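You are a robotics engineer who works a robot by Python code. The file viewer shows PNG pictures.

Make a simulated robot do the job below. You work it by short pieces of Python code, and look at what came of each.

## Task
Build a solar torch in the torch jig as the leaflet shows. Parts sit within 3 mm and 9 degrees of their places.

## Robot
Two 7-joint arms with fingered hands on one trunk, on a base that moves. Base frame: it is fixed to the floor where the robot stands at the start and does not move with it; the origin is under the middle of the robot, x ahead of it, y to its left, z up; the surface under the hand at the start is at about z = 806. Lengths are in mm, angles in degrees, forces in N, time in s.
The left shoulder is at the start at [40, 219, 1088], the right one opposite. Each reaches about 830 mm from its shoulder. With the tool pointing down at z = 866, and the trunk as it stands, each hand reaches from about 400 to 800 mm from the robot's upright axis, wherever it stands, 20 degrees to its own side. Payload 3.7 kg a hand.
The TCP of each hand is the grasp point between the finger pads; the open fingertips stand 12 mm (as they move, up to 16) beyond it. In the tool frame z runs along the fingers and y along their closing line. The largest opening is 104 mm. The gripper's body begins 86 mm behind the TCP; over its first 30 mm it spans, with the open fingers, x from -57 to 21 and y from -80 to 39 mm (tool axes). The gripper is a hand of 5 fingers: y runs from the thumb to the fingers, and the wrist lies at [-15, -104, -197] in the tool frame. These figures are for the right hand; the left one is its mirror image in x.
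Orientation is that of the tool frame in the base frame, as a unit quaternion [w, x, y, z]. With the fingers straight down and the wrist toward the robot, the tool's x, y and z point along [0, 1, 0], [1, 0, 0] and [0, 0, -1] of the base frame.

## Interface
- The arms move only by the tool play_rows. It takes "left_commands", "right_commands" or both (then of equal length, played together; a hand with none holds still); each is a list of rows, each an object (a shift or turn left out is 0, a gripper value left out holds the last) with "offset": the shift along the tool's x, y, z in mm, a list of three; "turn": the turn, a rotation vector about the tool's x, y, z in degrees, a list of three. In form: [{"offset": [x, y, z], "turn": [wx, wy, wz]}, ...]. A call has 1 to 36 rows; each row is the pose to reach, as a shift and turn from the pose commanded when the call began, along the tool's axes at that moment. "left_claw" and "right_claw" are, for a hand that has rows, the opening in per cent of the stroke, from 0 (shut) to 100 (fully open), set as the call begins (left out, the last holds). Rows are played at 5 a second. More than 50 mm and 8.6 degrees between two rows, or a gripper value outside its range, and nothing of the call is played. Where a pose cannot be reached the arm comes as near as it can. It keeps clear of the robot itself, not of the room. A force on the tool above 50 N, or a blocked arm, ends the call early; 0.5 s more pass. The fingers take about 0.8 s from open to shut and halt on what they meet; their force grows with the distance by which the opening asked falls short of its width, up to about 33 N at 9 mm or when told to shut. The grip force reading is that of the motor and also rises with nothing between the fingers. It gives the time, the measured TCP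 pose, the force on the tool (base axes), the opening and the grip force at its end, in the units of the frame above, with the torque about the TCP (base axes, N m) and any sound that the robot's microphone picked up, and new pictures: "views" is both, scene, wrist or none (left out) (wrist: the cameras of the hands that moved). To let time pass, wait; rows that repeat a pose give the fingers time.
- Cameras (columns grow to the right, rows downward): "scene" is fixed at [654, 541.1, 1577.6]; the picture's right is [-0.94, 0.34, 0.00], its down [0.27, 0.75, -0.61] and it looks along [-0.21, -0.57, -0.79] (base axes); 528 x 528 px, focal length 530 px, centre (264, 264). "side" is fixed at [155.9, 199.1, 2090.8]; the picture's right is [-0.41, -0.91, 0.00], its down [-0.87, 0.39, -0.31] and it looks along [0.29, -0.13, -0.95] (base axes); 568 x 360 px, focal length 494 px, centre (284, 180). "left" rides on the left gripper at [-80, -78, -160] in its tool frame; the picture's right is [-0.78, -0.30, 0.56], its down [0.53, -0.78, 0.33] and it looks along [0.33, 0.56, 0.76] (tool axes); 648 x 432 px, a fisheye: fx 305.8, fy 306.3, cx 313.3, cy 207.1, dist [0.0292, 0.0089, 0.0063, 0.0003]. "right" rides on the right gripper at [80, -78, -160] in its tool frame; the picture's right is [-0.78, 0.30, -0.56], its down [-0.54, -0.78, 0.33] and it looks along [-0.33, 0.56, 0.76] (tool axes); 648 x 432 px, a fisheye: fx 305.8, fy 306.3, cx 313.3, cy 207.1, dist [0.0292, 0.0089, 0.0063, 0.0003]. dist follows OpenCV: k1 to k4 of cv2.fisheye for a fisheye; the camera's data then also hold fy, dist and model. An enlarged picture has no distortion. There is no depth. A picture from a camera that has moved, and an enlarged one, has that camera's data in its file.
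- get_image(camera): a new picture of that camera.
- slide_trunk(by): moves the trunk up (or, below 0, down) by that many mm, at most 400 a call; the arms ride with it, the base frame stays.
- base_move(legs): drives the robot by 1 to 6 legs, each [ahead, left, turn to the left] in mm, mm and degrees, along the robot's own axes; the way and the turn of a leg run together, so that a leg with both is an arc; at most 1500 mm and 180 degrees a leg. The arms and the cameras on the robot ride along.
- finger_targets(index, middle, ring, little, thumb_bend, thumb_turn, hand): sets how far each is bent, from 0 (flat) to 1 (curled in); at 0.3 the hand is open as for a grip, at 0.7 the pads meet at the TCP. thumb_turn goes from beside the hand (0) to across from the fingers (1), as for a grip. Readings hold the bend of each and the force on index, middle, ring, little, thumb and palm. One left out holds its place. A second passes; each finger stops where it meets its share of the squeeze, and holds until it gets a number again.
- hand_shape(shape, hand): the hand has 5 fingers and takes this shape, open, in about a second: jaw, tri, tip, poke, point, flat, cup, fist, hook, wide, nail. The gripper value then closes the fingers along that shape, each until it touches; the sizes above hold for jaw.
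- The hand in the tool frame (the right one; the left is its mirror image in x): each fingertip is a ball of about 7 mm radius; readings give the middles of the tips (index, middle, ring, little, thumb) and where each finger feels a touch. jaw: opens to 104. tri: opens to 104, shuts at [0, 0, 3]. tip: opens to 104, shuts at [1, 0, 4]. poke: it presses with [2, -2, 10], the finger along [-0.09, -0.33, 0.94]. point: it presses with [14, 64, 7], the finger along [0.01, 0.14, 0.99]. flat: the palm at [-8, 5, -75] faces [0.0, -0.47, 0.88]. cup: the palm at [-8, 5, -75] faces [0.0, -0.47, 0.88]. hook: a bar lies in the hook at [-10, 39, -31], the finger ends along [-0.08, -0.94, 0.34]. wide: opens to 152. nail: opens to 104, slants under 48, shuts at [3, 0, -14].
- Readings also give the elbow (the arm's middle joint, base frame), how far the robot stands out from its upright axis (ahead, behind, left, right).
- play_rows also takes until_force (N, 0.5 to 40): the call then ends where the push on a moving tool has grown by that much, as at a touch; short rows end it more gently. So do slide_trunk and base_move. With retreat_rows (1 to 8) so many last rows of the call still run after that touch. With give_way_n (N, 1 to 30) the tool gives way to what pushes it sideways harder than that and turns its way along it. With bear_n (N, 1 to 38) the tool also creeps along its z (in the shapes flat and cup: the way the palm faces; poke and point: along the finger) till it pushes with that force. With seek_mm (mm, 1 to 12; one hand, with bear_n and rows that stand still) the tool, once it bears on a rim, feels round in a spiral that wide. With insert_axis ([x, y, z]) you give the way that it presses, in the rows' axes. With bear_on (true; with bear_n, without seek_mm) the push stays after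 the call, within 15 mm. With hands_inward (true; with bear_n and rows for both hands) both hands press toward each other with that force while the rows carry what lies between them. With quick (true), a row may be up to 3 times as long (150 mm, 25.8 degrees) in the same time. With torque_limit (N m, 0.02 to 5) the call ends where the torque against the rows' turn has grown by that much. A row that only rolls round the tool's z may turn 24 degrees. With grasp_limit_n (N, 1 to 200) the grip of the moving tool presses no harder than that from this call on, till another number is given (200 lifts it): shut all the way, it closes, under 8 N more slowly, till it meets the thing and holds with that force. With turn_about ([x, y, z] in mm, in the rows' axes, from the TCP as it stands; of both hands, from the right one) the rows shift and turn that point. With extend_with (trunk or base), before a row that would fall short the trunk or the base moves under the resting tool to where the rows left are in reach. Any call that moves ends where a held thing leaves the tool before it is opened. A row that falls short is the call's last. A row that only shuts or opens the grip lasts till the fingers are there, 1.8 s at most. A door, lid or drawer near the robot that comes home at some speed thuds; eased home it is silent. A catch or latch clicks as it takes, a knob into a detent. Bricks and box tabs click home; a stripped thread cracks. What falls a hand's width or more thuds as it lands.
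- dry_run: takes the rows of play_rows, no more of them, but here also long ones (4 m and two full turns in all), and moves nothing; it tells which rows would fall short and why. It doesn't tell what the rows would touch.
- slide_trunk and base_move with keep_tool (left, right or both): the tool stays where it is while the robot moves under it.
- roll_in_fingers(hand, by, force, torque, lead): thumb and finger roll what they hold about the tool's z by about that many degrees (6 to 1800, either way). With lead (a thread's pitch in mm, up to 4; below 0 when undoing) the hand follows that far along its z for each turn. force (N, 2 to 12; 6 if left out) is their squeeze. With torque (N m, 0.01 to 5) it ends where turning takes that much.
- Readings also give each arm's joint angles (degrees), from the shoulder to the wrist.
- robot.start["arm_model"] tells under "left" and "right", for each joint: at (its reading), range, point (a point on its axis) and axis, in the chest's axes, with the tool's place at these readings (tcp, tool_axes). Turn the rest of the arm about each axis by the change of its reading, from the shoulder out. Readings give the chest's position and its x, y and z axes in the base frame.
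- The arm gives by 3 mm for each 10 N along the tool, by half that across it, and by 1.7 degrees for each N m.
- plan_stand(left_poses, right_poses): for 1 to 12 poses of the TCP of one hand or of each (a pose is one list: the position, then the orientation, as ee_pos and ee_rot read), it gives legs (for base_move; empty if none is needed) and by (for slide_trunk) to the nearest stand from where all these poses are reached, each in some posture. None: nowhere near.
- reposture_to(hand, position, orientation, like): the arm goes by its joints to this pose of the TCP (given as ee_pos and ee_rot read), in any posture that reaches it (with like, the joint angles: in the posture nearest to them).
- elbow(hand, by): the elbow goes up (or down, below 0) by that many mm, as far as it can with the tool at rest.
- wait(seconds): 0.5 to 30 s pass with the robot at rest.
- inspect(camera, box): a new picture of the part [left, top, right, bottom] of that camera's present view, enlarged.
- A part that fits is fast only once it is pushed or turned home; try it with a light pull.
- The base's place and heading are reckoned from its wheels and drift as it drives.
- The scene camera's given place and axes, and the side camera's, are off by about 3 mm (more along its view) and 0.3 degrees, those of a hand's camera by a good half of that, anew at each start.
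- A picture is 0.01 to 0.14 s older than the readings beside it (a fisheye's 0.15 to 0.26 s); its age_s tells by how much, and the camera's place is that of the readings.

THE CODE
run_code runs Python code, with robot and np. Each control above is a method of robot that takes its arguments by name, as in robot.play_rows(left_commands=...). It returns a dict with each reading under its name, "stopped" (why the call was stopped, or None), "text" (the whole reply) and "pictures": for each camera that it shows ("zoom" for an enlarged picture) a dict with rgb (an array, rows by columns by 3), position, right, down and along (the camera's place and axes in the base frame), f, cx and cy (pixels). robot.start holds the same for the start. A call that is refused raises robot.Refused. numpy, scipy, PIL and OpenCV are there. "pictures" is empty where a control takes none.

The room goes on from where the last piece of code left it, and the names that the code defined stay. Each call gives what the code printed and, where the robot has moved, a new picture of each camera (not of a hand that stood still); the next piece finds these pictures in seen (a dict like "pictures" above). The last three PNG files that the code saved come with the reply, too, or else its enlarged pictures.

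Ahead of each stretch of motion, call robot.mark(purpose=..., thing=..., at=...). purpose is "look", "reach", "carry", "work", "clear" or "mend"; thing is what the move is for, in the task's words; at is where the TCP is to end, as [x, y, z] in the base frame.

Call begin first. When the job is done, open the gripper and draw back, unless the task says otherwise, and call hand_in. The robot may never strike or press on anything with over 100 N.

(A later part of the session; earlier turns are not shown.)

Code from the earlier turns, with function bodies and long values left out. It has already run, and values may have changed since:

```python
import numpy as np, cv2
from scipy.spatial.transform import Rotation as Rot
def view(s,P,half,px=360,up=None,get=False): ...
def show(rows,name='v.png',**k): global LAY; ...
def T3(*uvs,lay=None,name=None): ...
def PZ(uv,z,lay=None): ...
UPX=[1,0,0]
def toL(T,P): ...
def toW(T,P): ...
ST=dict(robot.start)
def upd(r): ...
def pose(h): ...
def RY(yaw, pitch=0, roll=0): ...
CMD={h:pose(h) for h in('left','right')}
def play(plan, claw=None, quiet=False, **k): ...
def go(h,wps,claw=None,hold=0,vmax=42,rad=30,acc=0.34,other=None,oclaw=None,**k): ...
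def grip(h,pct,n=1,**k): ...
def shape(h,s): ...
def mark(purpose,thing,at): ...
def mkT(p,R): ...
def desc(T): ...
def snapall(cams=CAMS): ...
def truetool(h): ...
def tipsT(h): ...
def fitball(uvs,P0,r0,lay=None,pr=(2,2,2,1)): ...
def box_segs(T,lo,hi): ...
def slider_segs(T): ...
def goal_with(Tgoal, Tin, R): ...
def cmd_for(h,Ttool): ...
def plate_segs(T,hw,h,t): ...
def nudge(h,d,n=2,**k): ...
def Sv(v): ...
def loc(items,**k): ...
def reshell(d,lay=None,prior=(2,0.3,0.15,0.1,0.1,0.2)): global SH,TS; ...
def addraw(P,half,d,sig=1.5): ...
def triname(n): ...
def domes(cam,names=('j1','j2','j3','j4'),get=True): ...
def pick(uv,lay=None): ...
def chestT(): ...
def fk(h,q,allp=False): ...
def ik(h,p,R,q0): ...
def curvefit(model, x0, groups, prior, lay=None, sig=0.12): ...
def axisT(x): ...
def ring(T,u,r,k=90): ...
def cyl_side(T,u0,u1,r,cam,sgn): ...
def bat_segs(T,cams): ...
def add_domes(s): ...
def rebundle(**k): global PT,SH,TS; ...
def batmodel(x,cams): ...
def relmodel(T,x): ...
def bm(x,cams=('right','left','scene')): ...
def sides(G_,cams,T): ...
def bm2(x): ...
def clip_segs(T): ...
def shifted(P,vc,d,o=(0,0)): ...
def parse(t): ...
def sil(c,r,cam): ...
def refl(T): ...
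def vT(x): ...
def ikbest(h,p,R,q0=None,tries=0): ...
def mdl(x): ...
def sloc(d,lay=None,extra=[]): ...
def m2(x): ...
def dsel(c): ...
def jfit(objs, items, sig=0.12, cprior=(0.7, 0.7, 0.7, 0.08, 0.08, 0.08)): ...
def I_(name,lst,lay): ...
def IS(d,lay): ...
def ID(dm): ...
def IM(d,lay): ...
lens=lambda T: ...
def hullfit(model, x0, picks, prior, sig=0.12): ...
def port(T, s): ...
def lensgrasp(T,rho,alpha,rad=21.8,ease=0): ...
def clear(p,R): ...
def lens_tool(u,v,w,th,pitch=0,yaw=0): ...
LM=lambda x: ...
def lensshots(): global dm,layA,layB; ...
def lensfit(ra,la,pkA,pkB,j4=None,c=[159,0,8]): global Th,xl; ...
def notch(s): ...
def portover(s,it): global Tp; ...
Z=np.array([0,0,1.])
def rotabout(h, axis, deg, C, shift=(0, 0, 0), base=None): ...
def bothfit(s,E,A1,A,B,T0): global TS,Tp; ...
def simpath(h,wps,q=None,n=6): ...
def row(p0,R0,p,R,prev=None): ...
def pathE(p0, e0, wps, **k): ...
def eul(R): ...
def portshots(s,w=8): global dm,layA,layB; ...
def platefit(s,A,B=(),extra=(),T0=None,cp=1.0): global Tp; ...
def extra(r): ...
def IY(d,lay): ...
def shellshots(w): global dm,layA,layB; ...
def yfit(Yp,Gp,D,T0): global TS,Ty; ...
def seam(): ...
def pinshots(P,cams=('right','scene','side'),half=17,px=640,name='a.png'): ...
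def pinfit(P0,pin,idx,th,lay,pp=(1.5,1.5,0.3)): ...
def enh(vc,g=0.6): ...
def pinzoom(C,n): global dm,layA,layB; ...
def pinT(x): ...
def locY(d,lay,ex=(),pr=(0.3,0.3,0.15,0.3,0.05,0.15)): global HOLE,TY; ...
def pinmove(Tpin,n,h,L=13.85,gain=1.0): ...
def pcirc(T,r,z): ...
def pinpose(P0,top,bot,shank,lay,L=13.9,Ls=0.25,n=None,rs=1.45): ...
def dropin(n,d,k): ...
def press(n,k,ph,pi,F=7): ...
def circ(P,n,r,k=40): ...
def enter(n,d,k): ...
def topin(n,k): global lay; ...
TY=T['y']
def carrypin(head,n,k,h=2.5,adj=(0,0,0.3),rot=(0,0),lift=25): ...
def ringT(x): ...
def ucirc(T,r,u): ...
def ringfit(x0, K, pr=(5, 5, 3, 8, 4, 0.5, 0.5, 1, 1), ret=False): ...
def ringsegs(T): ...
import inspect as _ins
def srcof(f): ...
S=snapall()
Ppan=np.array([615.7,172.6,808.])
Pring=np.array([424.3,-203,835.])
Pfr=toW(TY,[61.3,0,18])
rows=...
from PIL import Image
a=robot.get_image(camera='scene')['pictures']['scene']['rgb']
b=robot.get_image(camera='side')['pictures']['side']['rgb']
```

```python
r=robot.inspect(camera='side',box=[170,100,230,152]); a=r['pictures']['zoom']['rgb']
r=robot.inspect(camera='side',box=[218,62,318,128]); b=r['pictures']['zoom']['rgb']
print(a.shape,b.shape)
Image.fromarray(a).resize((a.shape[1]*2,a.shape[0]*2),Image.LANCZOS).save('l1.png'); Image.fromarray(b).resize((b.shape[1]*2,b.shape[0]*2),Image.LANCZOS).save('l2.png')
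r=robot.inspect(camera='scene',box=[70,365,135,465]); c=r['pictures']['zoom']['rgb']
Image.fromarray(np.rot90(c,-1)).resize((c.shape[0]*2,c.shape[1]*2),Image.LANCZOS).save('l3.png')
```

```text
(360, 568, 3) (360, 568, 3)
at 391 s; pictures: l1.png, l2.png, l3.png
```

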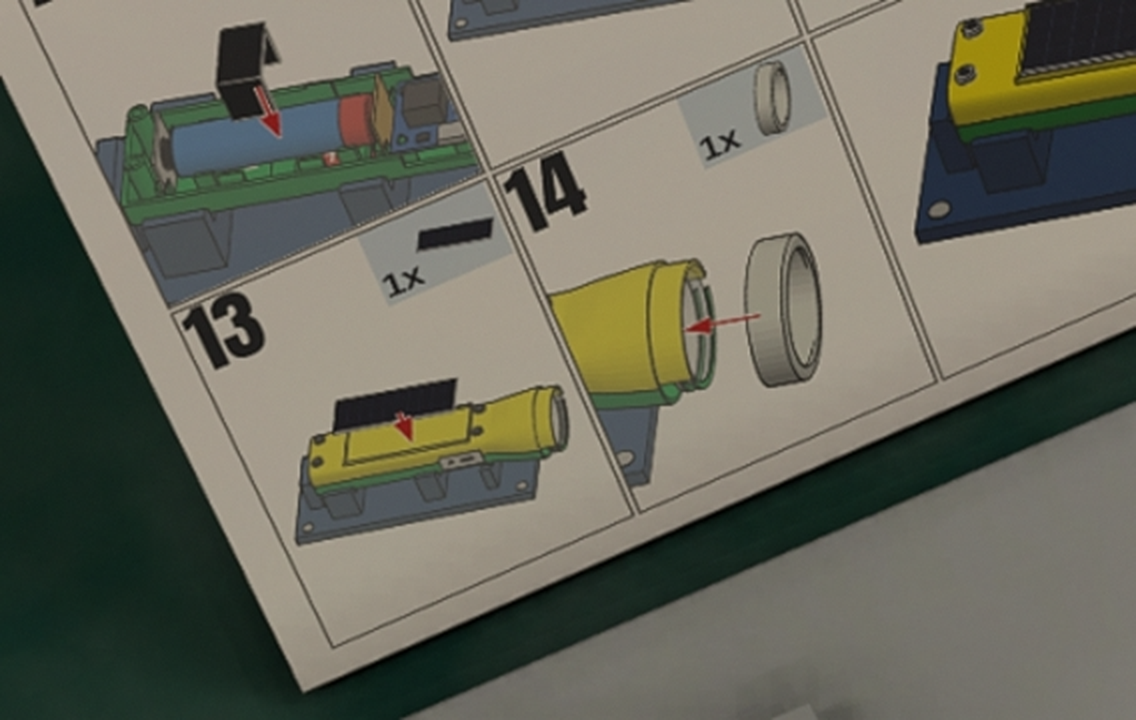

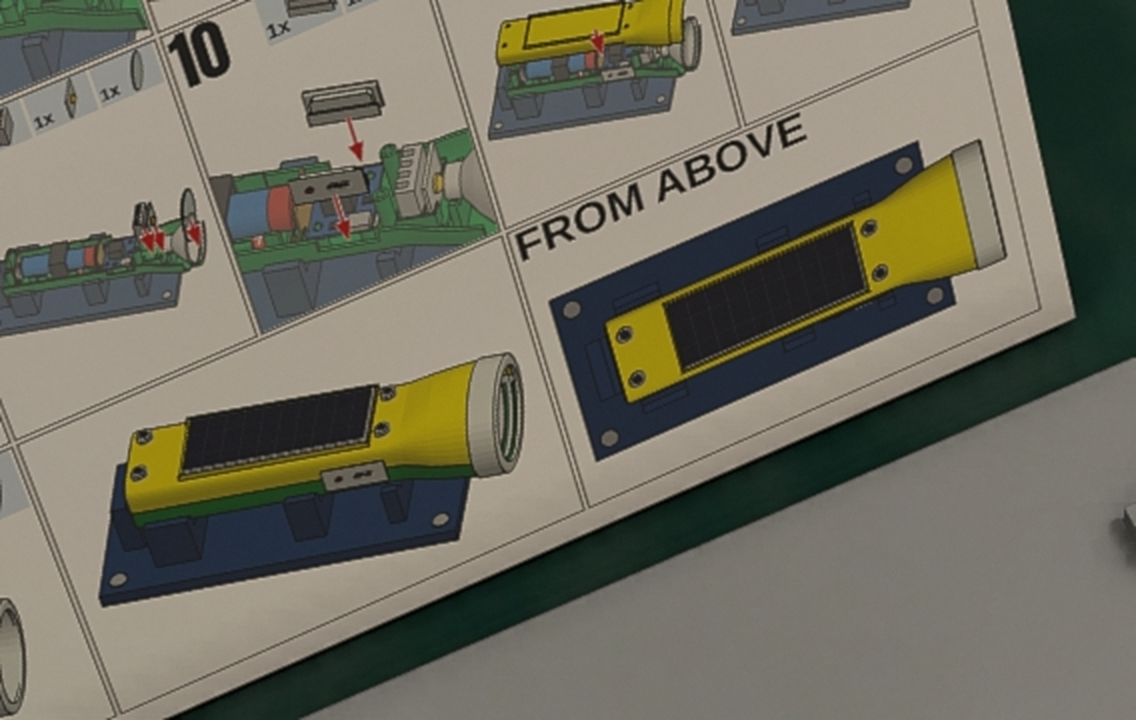

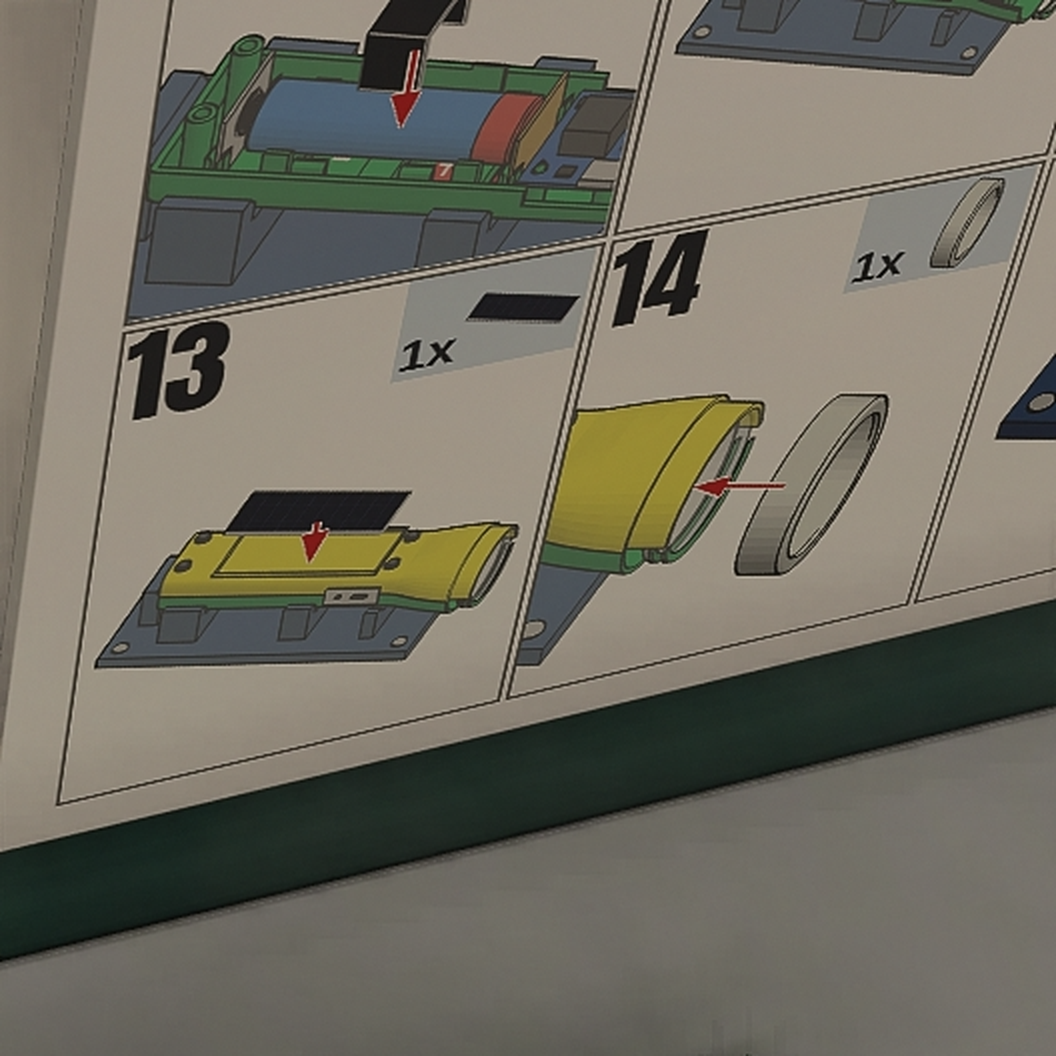

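```python
print(np.round(ST['right_fingertips'],1)); print([k for k in ST if 'left' in k])
mark('reach','solar panel',[615.5,175.0,832])
shape('left','nail')
pl=np.array([615.5,175.0,832.])
pr0=CMD['right'][0]
go('left',[(pl+[0,0,38],RY(4.3)),(pl,RY(4.3))],claw=39,hold=2,rad=30,
   other=[(pr0+[0,0,36],CMD['right'][1]),(np.array([424.1,-203,906.]),RY(2.4))])
print(pose('left')[0],eul(pose('left')[1]),pose('right')[0],eul(pose('right')[1]))
print(np.round(ST['left_fingertips'],1),ST['left_finger_gap'])
```

```text
[[  0.3  14.    3.8]
 [ -9.5  -4.3 -46.3]
 [-24.6  -6.8 -56.3]
 [-36.7  -7.6 -62.5]
 [ -0.1 -13.8   3.2]]
['left_ee_pos', 'left_ee_rot', 'left_force', 'left_wrist_torque', 'left_finger_gap', 'left_grasp_force', 'left_shape', 'left_bend', 'left_finger forces', 'left_fingertips', 'left_joint angles', 'left_elbow', 'trunk travel left (down, up)', "left joints allow a turn about the tool's z of", 'left_mean force', 'left_touch', 'stopped in row 4 (left hand)', 'stopped in row 12 (left hand)', 'left hand out of reach, approached as far as the arm can', 'stopped in row 7 (left hand)', 'stopped in row 5 (left hand)', 'stopped in row 1 (left hand)', 'stopped in row 6 (left hand)', 'stopped in row 9 (left hand)']
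left nail [[-1.3, 57.9, 1.5], [9.5, -3.2, -44.3], [25.1, -7.0, -56.0], [36.1, -8.9, -62.3], [-0.3, -59.2, 1.9]] 103.8 None
left p=[616.4 172.7 829.6] ypr=[ 4.05 -0.23 -0.25] F=[ 0.3  0.8 -0.4] gap=40.5 grip=0.1 ff=[0.0, 0.0, 0.0, 0.0, 0.0, 0.0] err [ 0.9 -2.3 -2.4]
right p=[ 426.3 -205.1  904.8] ypr=[2.59 0.16 0.  ] F=[ 0.  -0.4  0.4] gap=12.1 grip=0.1 ff=[0.0, 0.1, 0.1, 0.0, 0.0, 0.0] err [ 2.2 -2.1 -1.2]
  t 395.2 stopped: None | left joints allow a turn about the tool's z of: [20.0, -90.0] | right joints allow a turn about the tool's z of: [100.0, -230.0]
[616.4 172.7 829.6] [ 4.05 -0.23 -0.25] [ 426.3 -205.1  904.8] [2.59 0.16 0.  ]
[[ -1.   26.9 -14. ]
 [  9.   -4.6 -47.1]
 [ 24.7  -6.9 -55.6]
 [ 36.1  -8.9 -62.3]
 [ -1.  -28.4 -15. ]] 40.5
at 395 s; pictures: scene, right, left, side
```

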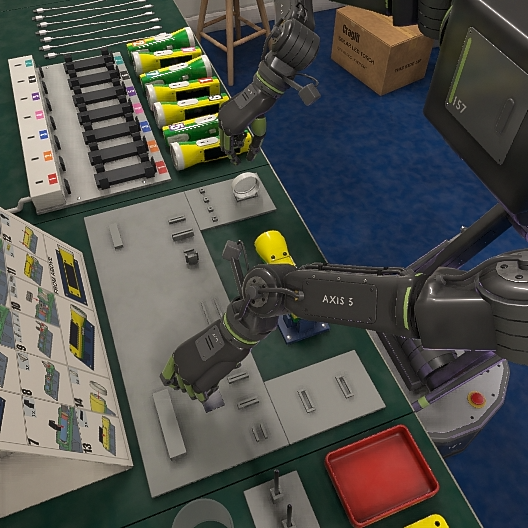

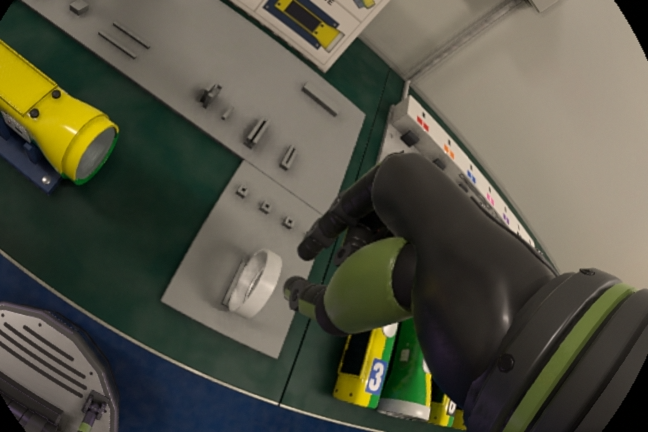

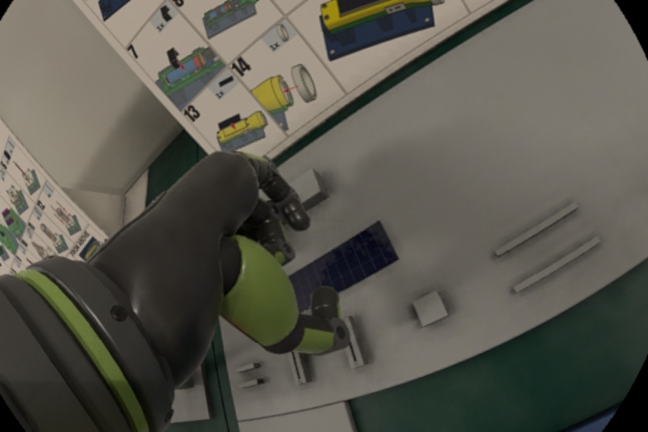

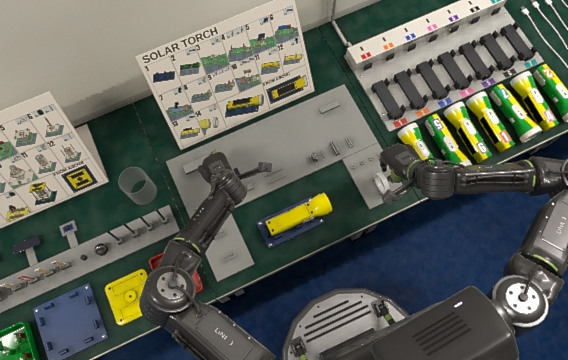

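```python
snapall()
tt=tipsT('left'); print(np.round(tt,1)); print(desc(truetool('left')))
Tp=mkT(np.array([615.7,172.6,809.]),Rot.from_euler('z',-85.7,degrees=True).as_matrix()) if 'Rot' in globals() else None
print(Tp)
def pansegs(T,L=82.4,W=30.6,h=2.0):
    c=[[-L/2,-W/2],[L/2,-W/2],[L/2,W/2],[-L/2,W/2]]
    s=[]
    for i in range(4):
        a,b=c[i],c[(i+1)%4]
        s.append(toW(T,[a+[0],b+[0]]))
    return s
P=np.array([612,172,825.])
rows=[[view('left',P,62,640,Z,get=True),view('scene',P,62,640,Z,get=True),view('side',P,62,640,UPX,get=True)]]
lay=show(rows,'a.png')
```

```text
[[643.  173.7 844. ]
 [610.8 181.6 877. ]
 [607.3 197.1 885.4]
 [604.5 208.4 892.1]
 [587.9 169.8 844.9]]
p=[616.16 172.73 829.94] rot=[122.46 131.5   -0.04]
[[  0.07   1.     0.   615.7 ]
 [ -1.     0.07  -0.   172.6 ]
 [ -0.     0.     1.   809.  ]
 [  0.     0.     0.     1.  ]]
at 395 s; pictures: a.png
```

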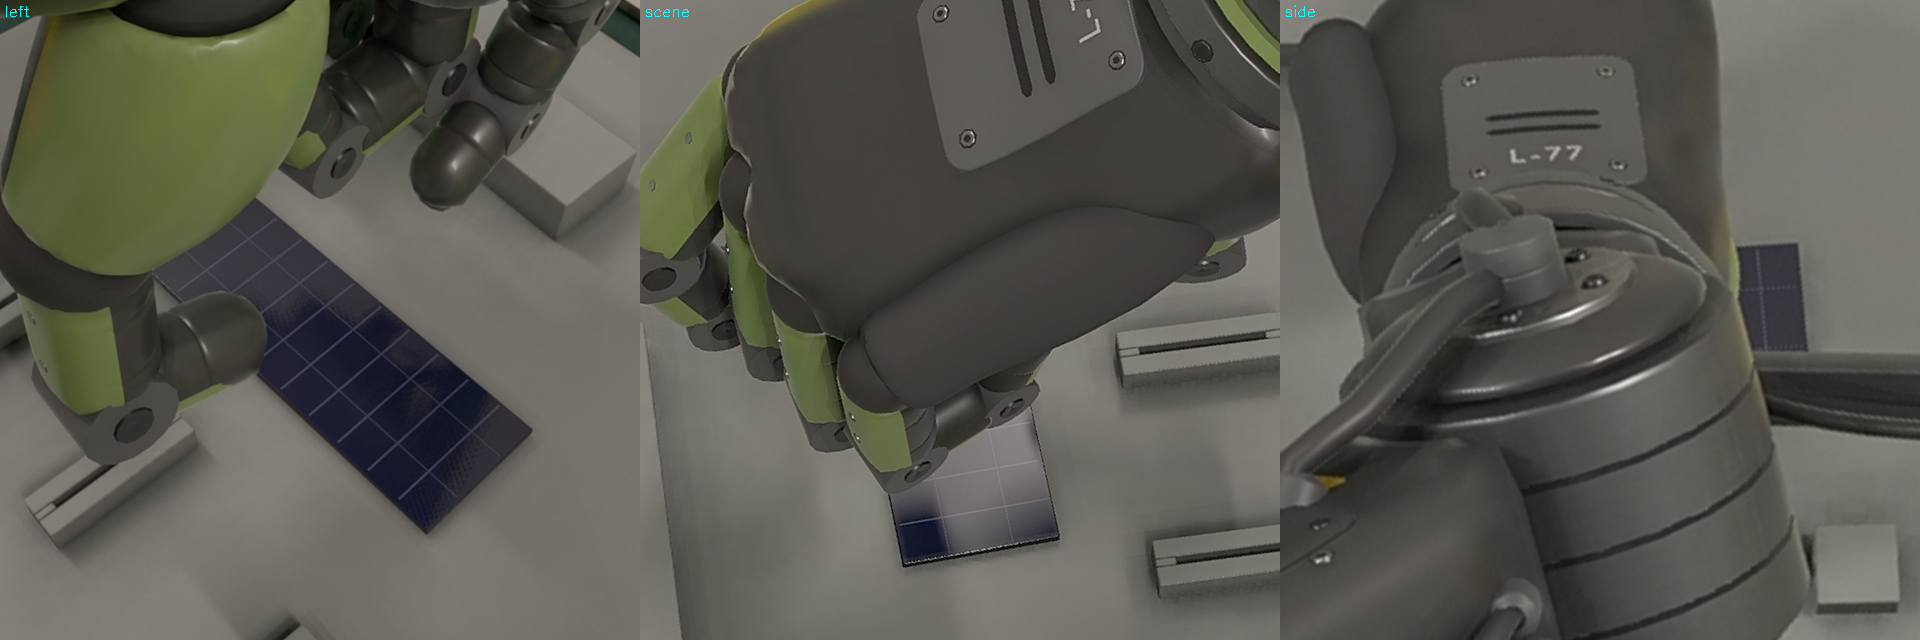

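```python
Ph=np.array([572,172,812.])
rows=[[view('left',Ph,36,640,Z,get=True),view('scene',Ph,36,640,Z,get=True),view('left',[618,135,808],30,640,Z,get=True)]]
lay=show(rows,'a.png')
```

```text
at 395 s; pictures: a.png
```

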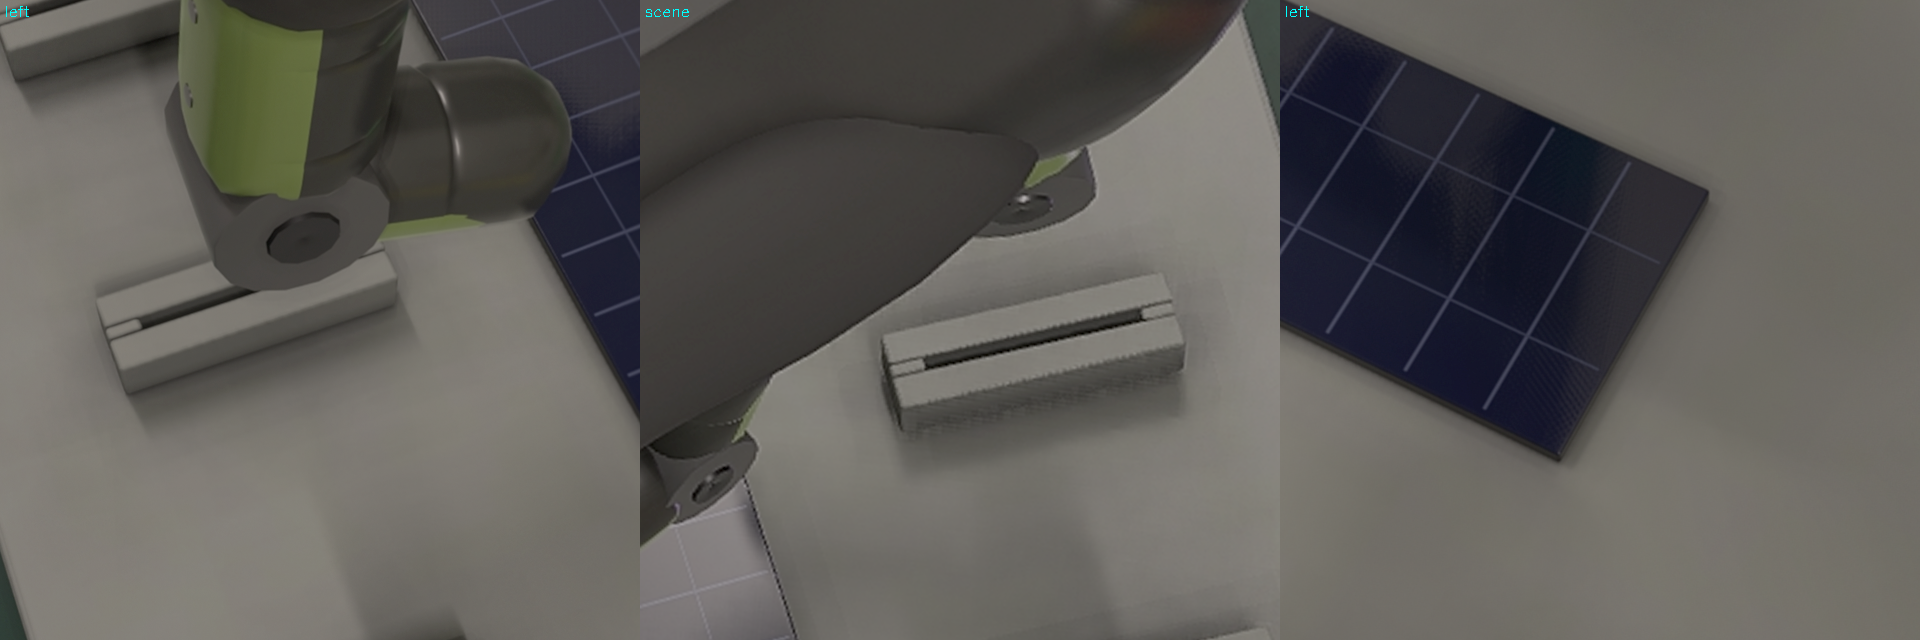

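```python
print('holder top near,-y',T3((118,366),(1162,274),lay=lay))
print('holder top near,+y',T3((98,297),(1185,341),lay=lay))
print('holder top far,-y',T3((397,281),(882,336),lay=lay))
print('bottom near -y',PZ((128,393),807,lay),'bottom far -y',PZ((397,304),807,lay), 'scene far +y bottom',PZ((906,431),807,lay))
a=PZ((1560,455),809,lay); b=PZ((1708,191),809,lay); c=PZ((1281,321),809,lay); d=PZ((1290,2),809,lay)
print(a,b,c,d, np.degrees(np.arctan2(*(a-c)[[1,0]])), np.degrees(np.arctan2(*(b-d)[[1,0]])), np.linalg.norm(a-b))
print('model',toW(Tp,[[41.2,-15.3,0],[41.2,15.3,0]]))
# thumb knuckle hub (outer face, -y side) from left cam
for y in (158,160,162):
    pk=pick((304,238),lay); 
print(type(pk), len(pk))
```

```text
holder top near,-y (array([548.85, 172.61, 814.63]), array([0.01, 0.01]))
holder top near,+y (array([548.69, 181.41, 814.91]), array([0.38, 0.38]))
holder top far,-y (array([581.32, 172.94, 814.  ]), array([0.14, 0.14]))
bottom near -y [549.22 172.63 807.  ] bottom far -y [581.92 173.39 807.  ] scene far +y bottom [580.43 181.84 807.  ]
[604.18 130.65 809.  ] [634.72 133.21 809.  ] [601.77 159.92 809.  ] [631.12 179.81 809.  ] -85.27942943730412 -85.57851343534574 30.64104142068074
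model [[603.53 130.37 809.  ]
 [634.05 132.66 809.  ]]
<class 'tuple'> 2
at 395 s; pictures: none, as the robot has not moved
```

```python
Tp=mkT(np.array([616.15,173.0,809.]),Rot.from_euler('z',-85.4,degrees=True).as_matrix())
p0=CMD['left'][0]; pg=p0+np.array([1.4,-7.25,-24.5])
mark('reach','solar panel',pg)
go('left',[(pg+[0,0,12],RY(4.8)),(pg,RY(4.8))],hold=2,rad=10)
snapall(); tt=tipsT('left'); print(np.round(tt[[0,4]],1)); print(np.round(toL(Tp,tt[[0,4]]),1))
P=np.array([612,164,815.])
rows=[[view('left',P,50,800,Z,get=True),view('scene',P,50,800,Z,get=True)]]
lay=show(rows,'a.png')
```

```text
left p=[618.4 167.7 805.5] ypr=[ 4.54 -0.08 -0.08] F=[ 0.1 -0.5  0.6] gap=40.5 grip=0.0 ff=[0.0, 0.0, 0.0, 0.0, 0.1, 0.1] err [ 1.5  -0.05 -2.  ]
  t 396.3 stopped: None | left_mean force: [0.29, -0.07, 0.18] | right_mean force: [0.19, -0.31, -0.25] | left joints allow a turn about the tool's z of: [20.0, -90.0]
[[645.6 168.8 819.2]
 [590.5 164.4 820.1]]
[[  6.6  29.   10.2]
 [  6.6 -26.3  11.1]]
at 396 s; pictures: scene, left, side, a.png
```

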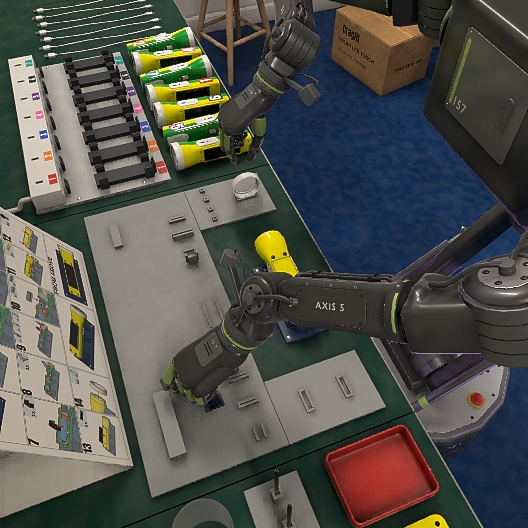

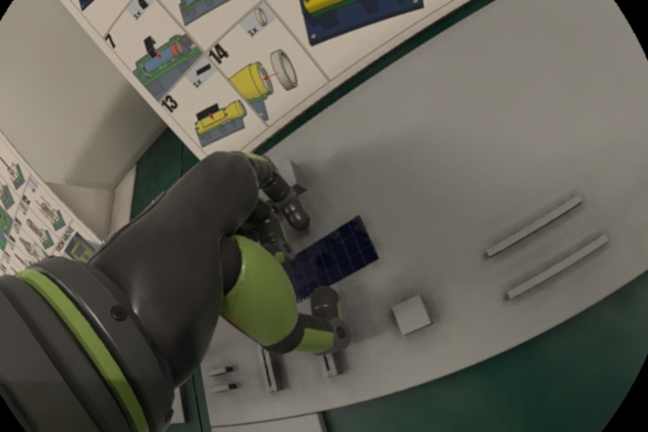

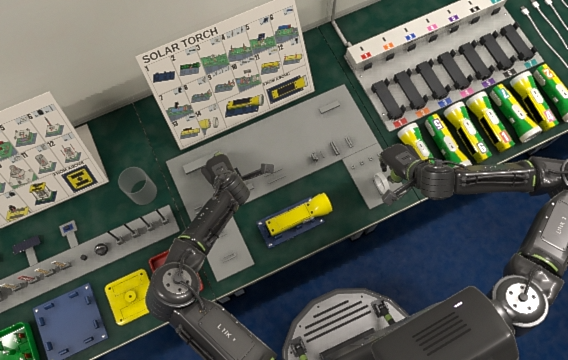

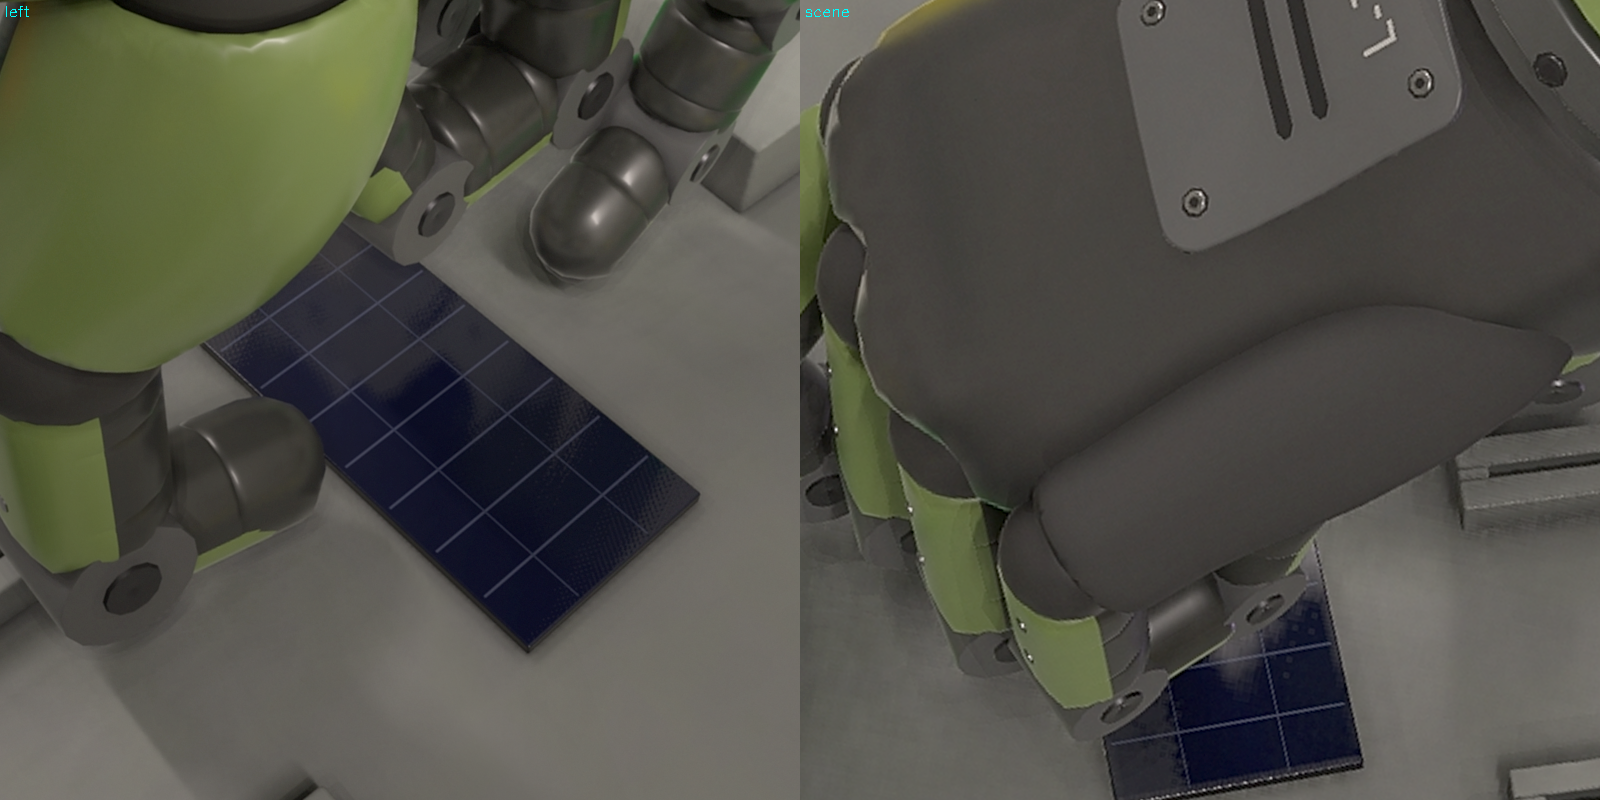

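```python
a=PZ((528,648),809,lay); b=PZ((699,493),809,lay); print(toL(Tp,[a,b]))
dv=np.clip(np.mean(toL(Tp,[a,b])[:,1])-1.35,-2,1); print('dv',dv)
p0,R0=CMD['left']; d=Tp[:3,:3]@np.array([1.8,dv,0])
mark('reach','solar panel',p0+d+[0,0,-5])
r=play({'left':[(p0+d,R0)]*4},bear_n=3)
print(r['text'][:600] if isinstance(r,dict) else r)
```

```text
[[ 41.4  -15.1    0.  ]
 [ 41.34  15.54   0.  ]]
dv -1.1309288454854483
left p=[617.2 164.7 801.2] ypr=[ 4.54 -0.08 -0.08] F=[0.  0.4 0.4] gap=40.5 grip=0.2 ff=[0.1, 0.0, 0.0, 0.1, 0.0, 0.0] err [ 1.28 -1.17 -6.3 ]
  t 397.5 stopped: None | left_mean force: [0.29, -0.1, -0.05] | right_mean force: [0.14, -0.16, -0.35] | left joints allow a turn about the tool's z of: [20.0, -90.0]
time_s: 397.5
left_ee_pos: [617.2, 164.7, 801.2]
left_ee_rot: [0.001, 0.679, 0.735, 0.0]
left_force: [0.0, 0.4, 0.4]
left_mean force: [0.29, -0.1, -0.05]
left_wrist_torque: [0.01, -0.03, -0.03]
left_finger_gap: 40.5
left_grasp_force: 0.2
left_shape: nail
left_bend: [0.64, 0.93, 0.95, 0.96, 0.43, 1.0]
left_finger forces: [0.1, 0.0, 0.0, 0.1, 0.0, 0.0]
left_fingertips: [[-1.0, 26.9, -14.0], [9.0, -4.6, -47.1], [24.7, -6.9, -55.6], [36.1, -8.9, -62.3], [-1.0, -28.4, -15.0]]
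left_joint angles: [93.6, 28.4, -122.0, 81.2, 55.5, -45.5, 81.1]
left_elbow: [326.5, 355.3, 1139.4]
right_ee_pos: [426.2, -2
at 398 s; pictures: scene, left, side
```

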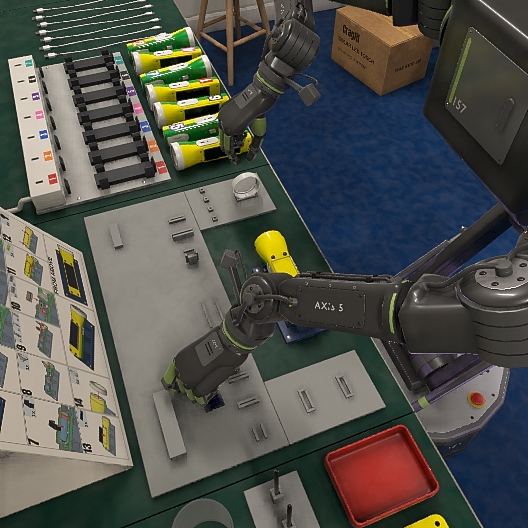

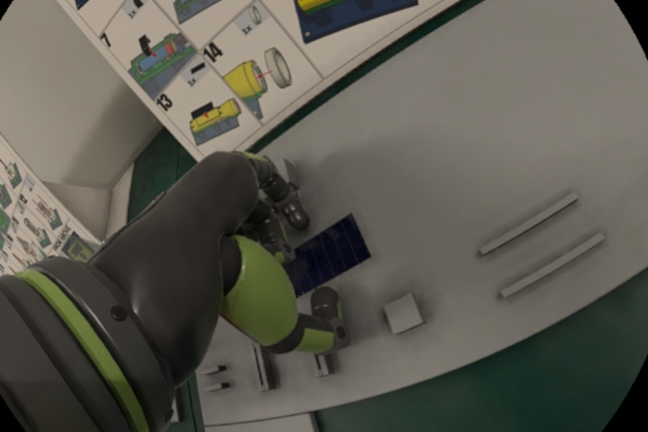

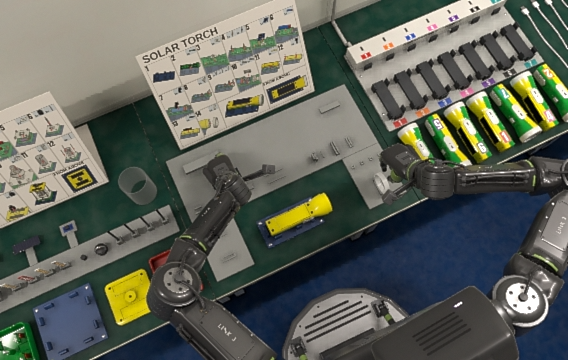

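```python
print(CMD['left'][0], [l for l in r['text'].split('\n') if not l.startswith(('left_','right_'))])
zero={'offset':[0,0,0],'turn':[0,0,0]}
r=robot.play_rows(left_commands=[zero]*6,bear_n=3); upd(r)
print(r['left_ee_pos'],r['left_force'],r['left_mean force'],r['left_finger forces'],r['stopped'])
if r['left_force'][2]>2 or r['left_force'][2]<-2:
    mark('work','solar panel',r['left_ee_pos'])
    r=robot.play_rows(left_commands=[zero]*5,left_claw=0,grasp_limit_n=5,bear_n=3); upd(r)
    print(r['left_ee_pos'],r['left_force'],r['left_finger_gap'],r['left_grasp_force'],r['left_finger forces'],r['left_fingertips'],r['stopped'])
```

```text
[617.2 164.7 801.2] ['time_s: 397.5', "left joints allow a turn about the tool's z of: [20.0, -90.0]", 'trunk travel left (down, up): [-367.0, 105.0]', 'robot x, y, heading: [-2.7, -2.0, -0.1]', 'stands out: [684.0, 363.0, 434.0, 556.0]', 'chest position: [3.5, -1.1, 1131.6]', 'chest axes: [[1.0, 0.0, -0.0022], [0.0, 1.0, 0.0006], [0.0022, -0.0006, 1.0]]']
[617.1, 164.6, 799.6] [-0.9, 0.4, 3.3] [0.06, 0.25, 2.56] [3.1, 0.0, 0.0, 0.0, 0.4, 0.0] None
[615.7, 165.4, 799.1] [-0.7, -0.4, 4.1] 25.2 5.4 [7.0, 0.0, 0.0, 0.1, 6.4, 0.1] [[-3.4, 18.6, -14.0], [8.8, -4.5, -51.1], [25.1, -6.6, -58.7], [36.1, -7.6, -65.2], [-2.2, -22.5, -14.4]] None
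at 400 s; pictures: scene, left, side
```

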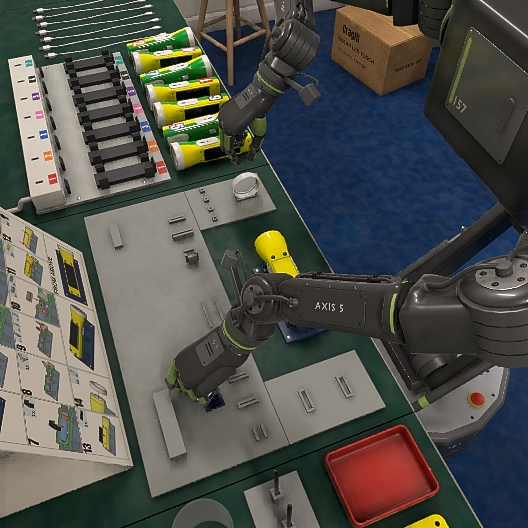

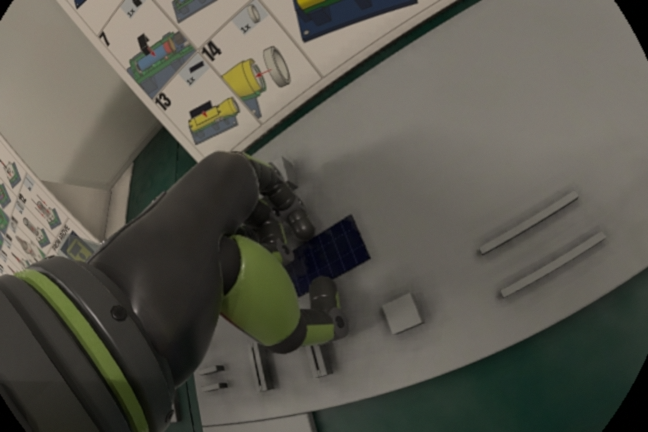

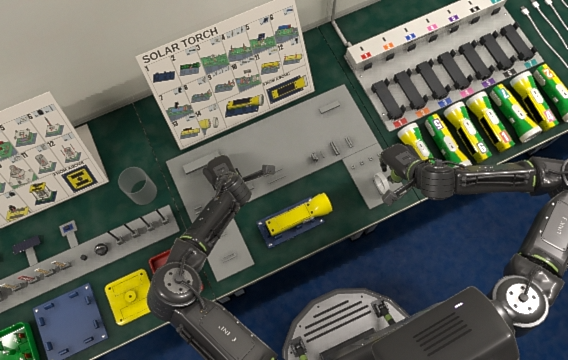

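```python
snapall(); tt=tipsT('left'); print(np.round(tt[[0,4]],1)); print(np.round(toL(Tp,tt[[0,4]]),1)); print(CMD['left'][0],pose('left')[0])
P=np.array([616,160,812.])
rows=[[view('left',P,42,900,Z,get=True),view('scene',[612,195,812],42,900,Z,get=True)]]
lay=show(rows,'a.png')
```

```text
[[634.4 163.1 813.4]
 [593.4 161.1 813.7]]
[[ 11.3  17.4   4.4]
 [ 10.1 -23.7   4.7]]
[617.2 164.7 801.2] [615.7 165.4 799.1]
at 400 s; pictures: a.png
```

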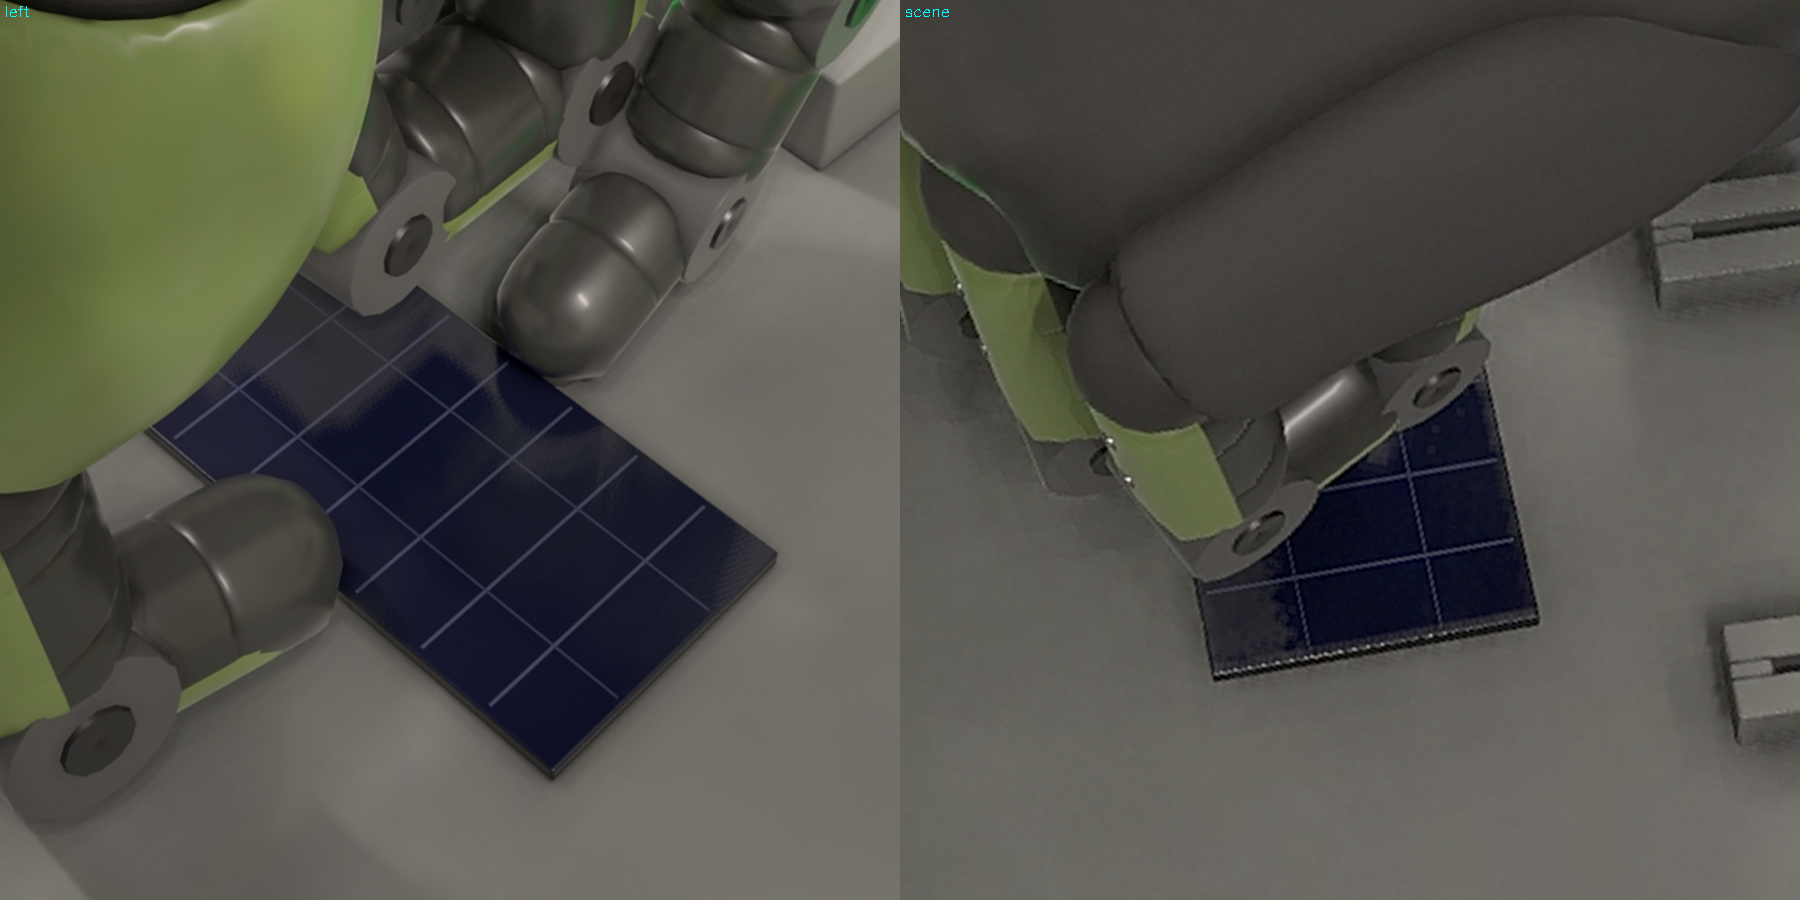

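```python
p0,R0=CMD['left']
mark('carry','solar panel',p0+[0,0,48])
r=play({'left':[(p0+[0,0,z],R0) for z in (4,11,19,27,35,43,48,48,48)]})
snapall(); tt=tipsT('left'); print(np.round(tt[[0,4]],1), np.round(ST['left_fingertips'],1)[[0,4]])
P=(tt[0]+tt[4])/2+[0,5,-4]
rows=[[view('left',P,55,640,Z,get=True),view('scene',P,55,640,Z,get=True),view('right',P,55,640,Z,get=True)]]
lay=show(rows,'a.png')
```

```text
left p=[616.1 166.2 845.3] ypr=[ 4.46 -0.16 -0.17] F=[ 0.3  0.1 -0.9] gap=24.6 grip=5.5 ff=[4.9, 0.0, 0.0, 0.0, 4.9, 0.0] err [-1.1  1.5 -3.9]
  t 402.4 stopped: None | left_mean force: [0.1, -0.05, 0.22] | left_touch: [[2.1, 14.7, -7.1], -, -, -, [1.2, -16.5, -6.1]] | right_mean force: [-0.08, 0.12, 0.13] | left joints allow a turn about the tool's z of: [30.0, -90.0]
[[636.  164.4 859.1]
 [595.6 162.8 859.4]] [[ -3.1  18.9 -13.2]
 [ -1.5 -21.5 -13.6]]
at 402 s; pictures: scene, left, side, a.png
```

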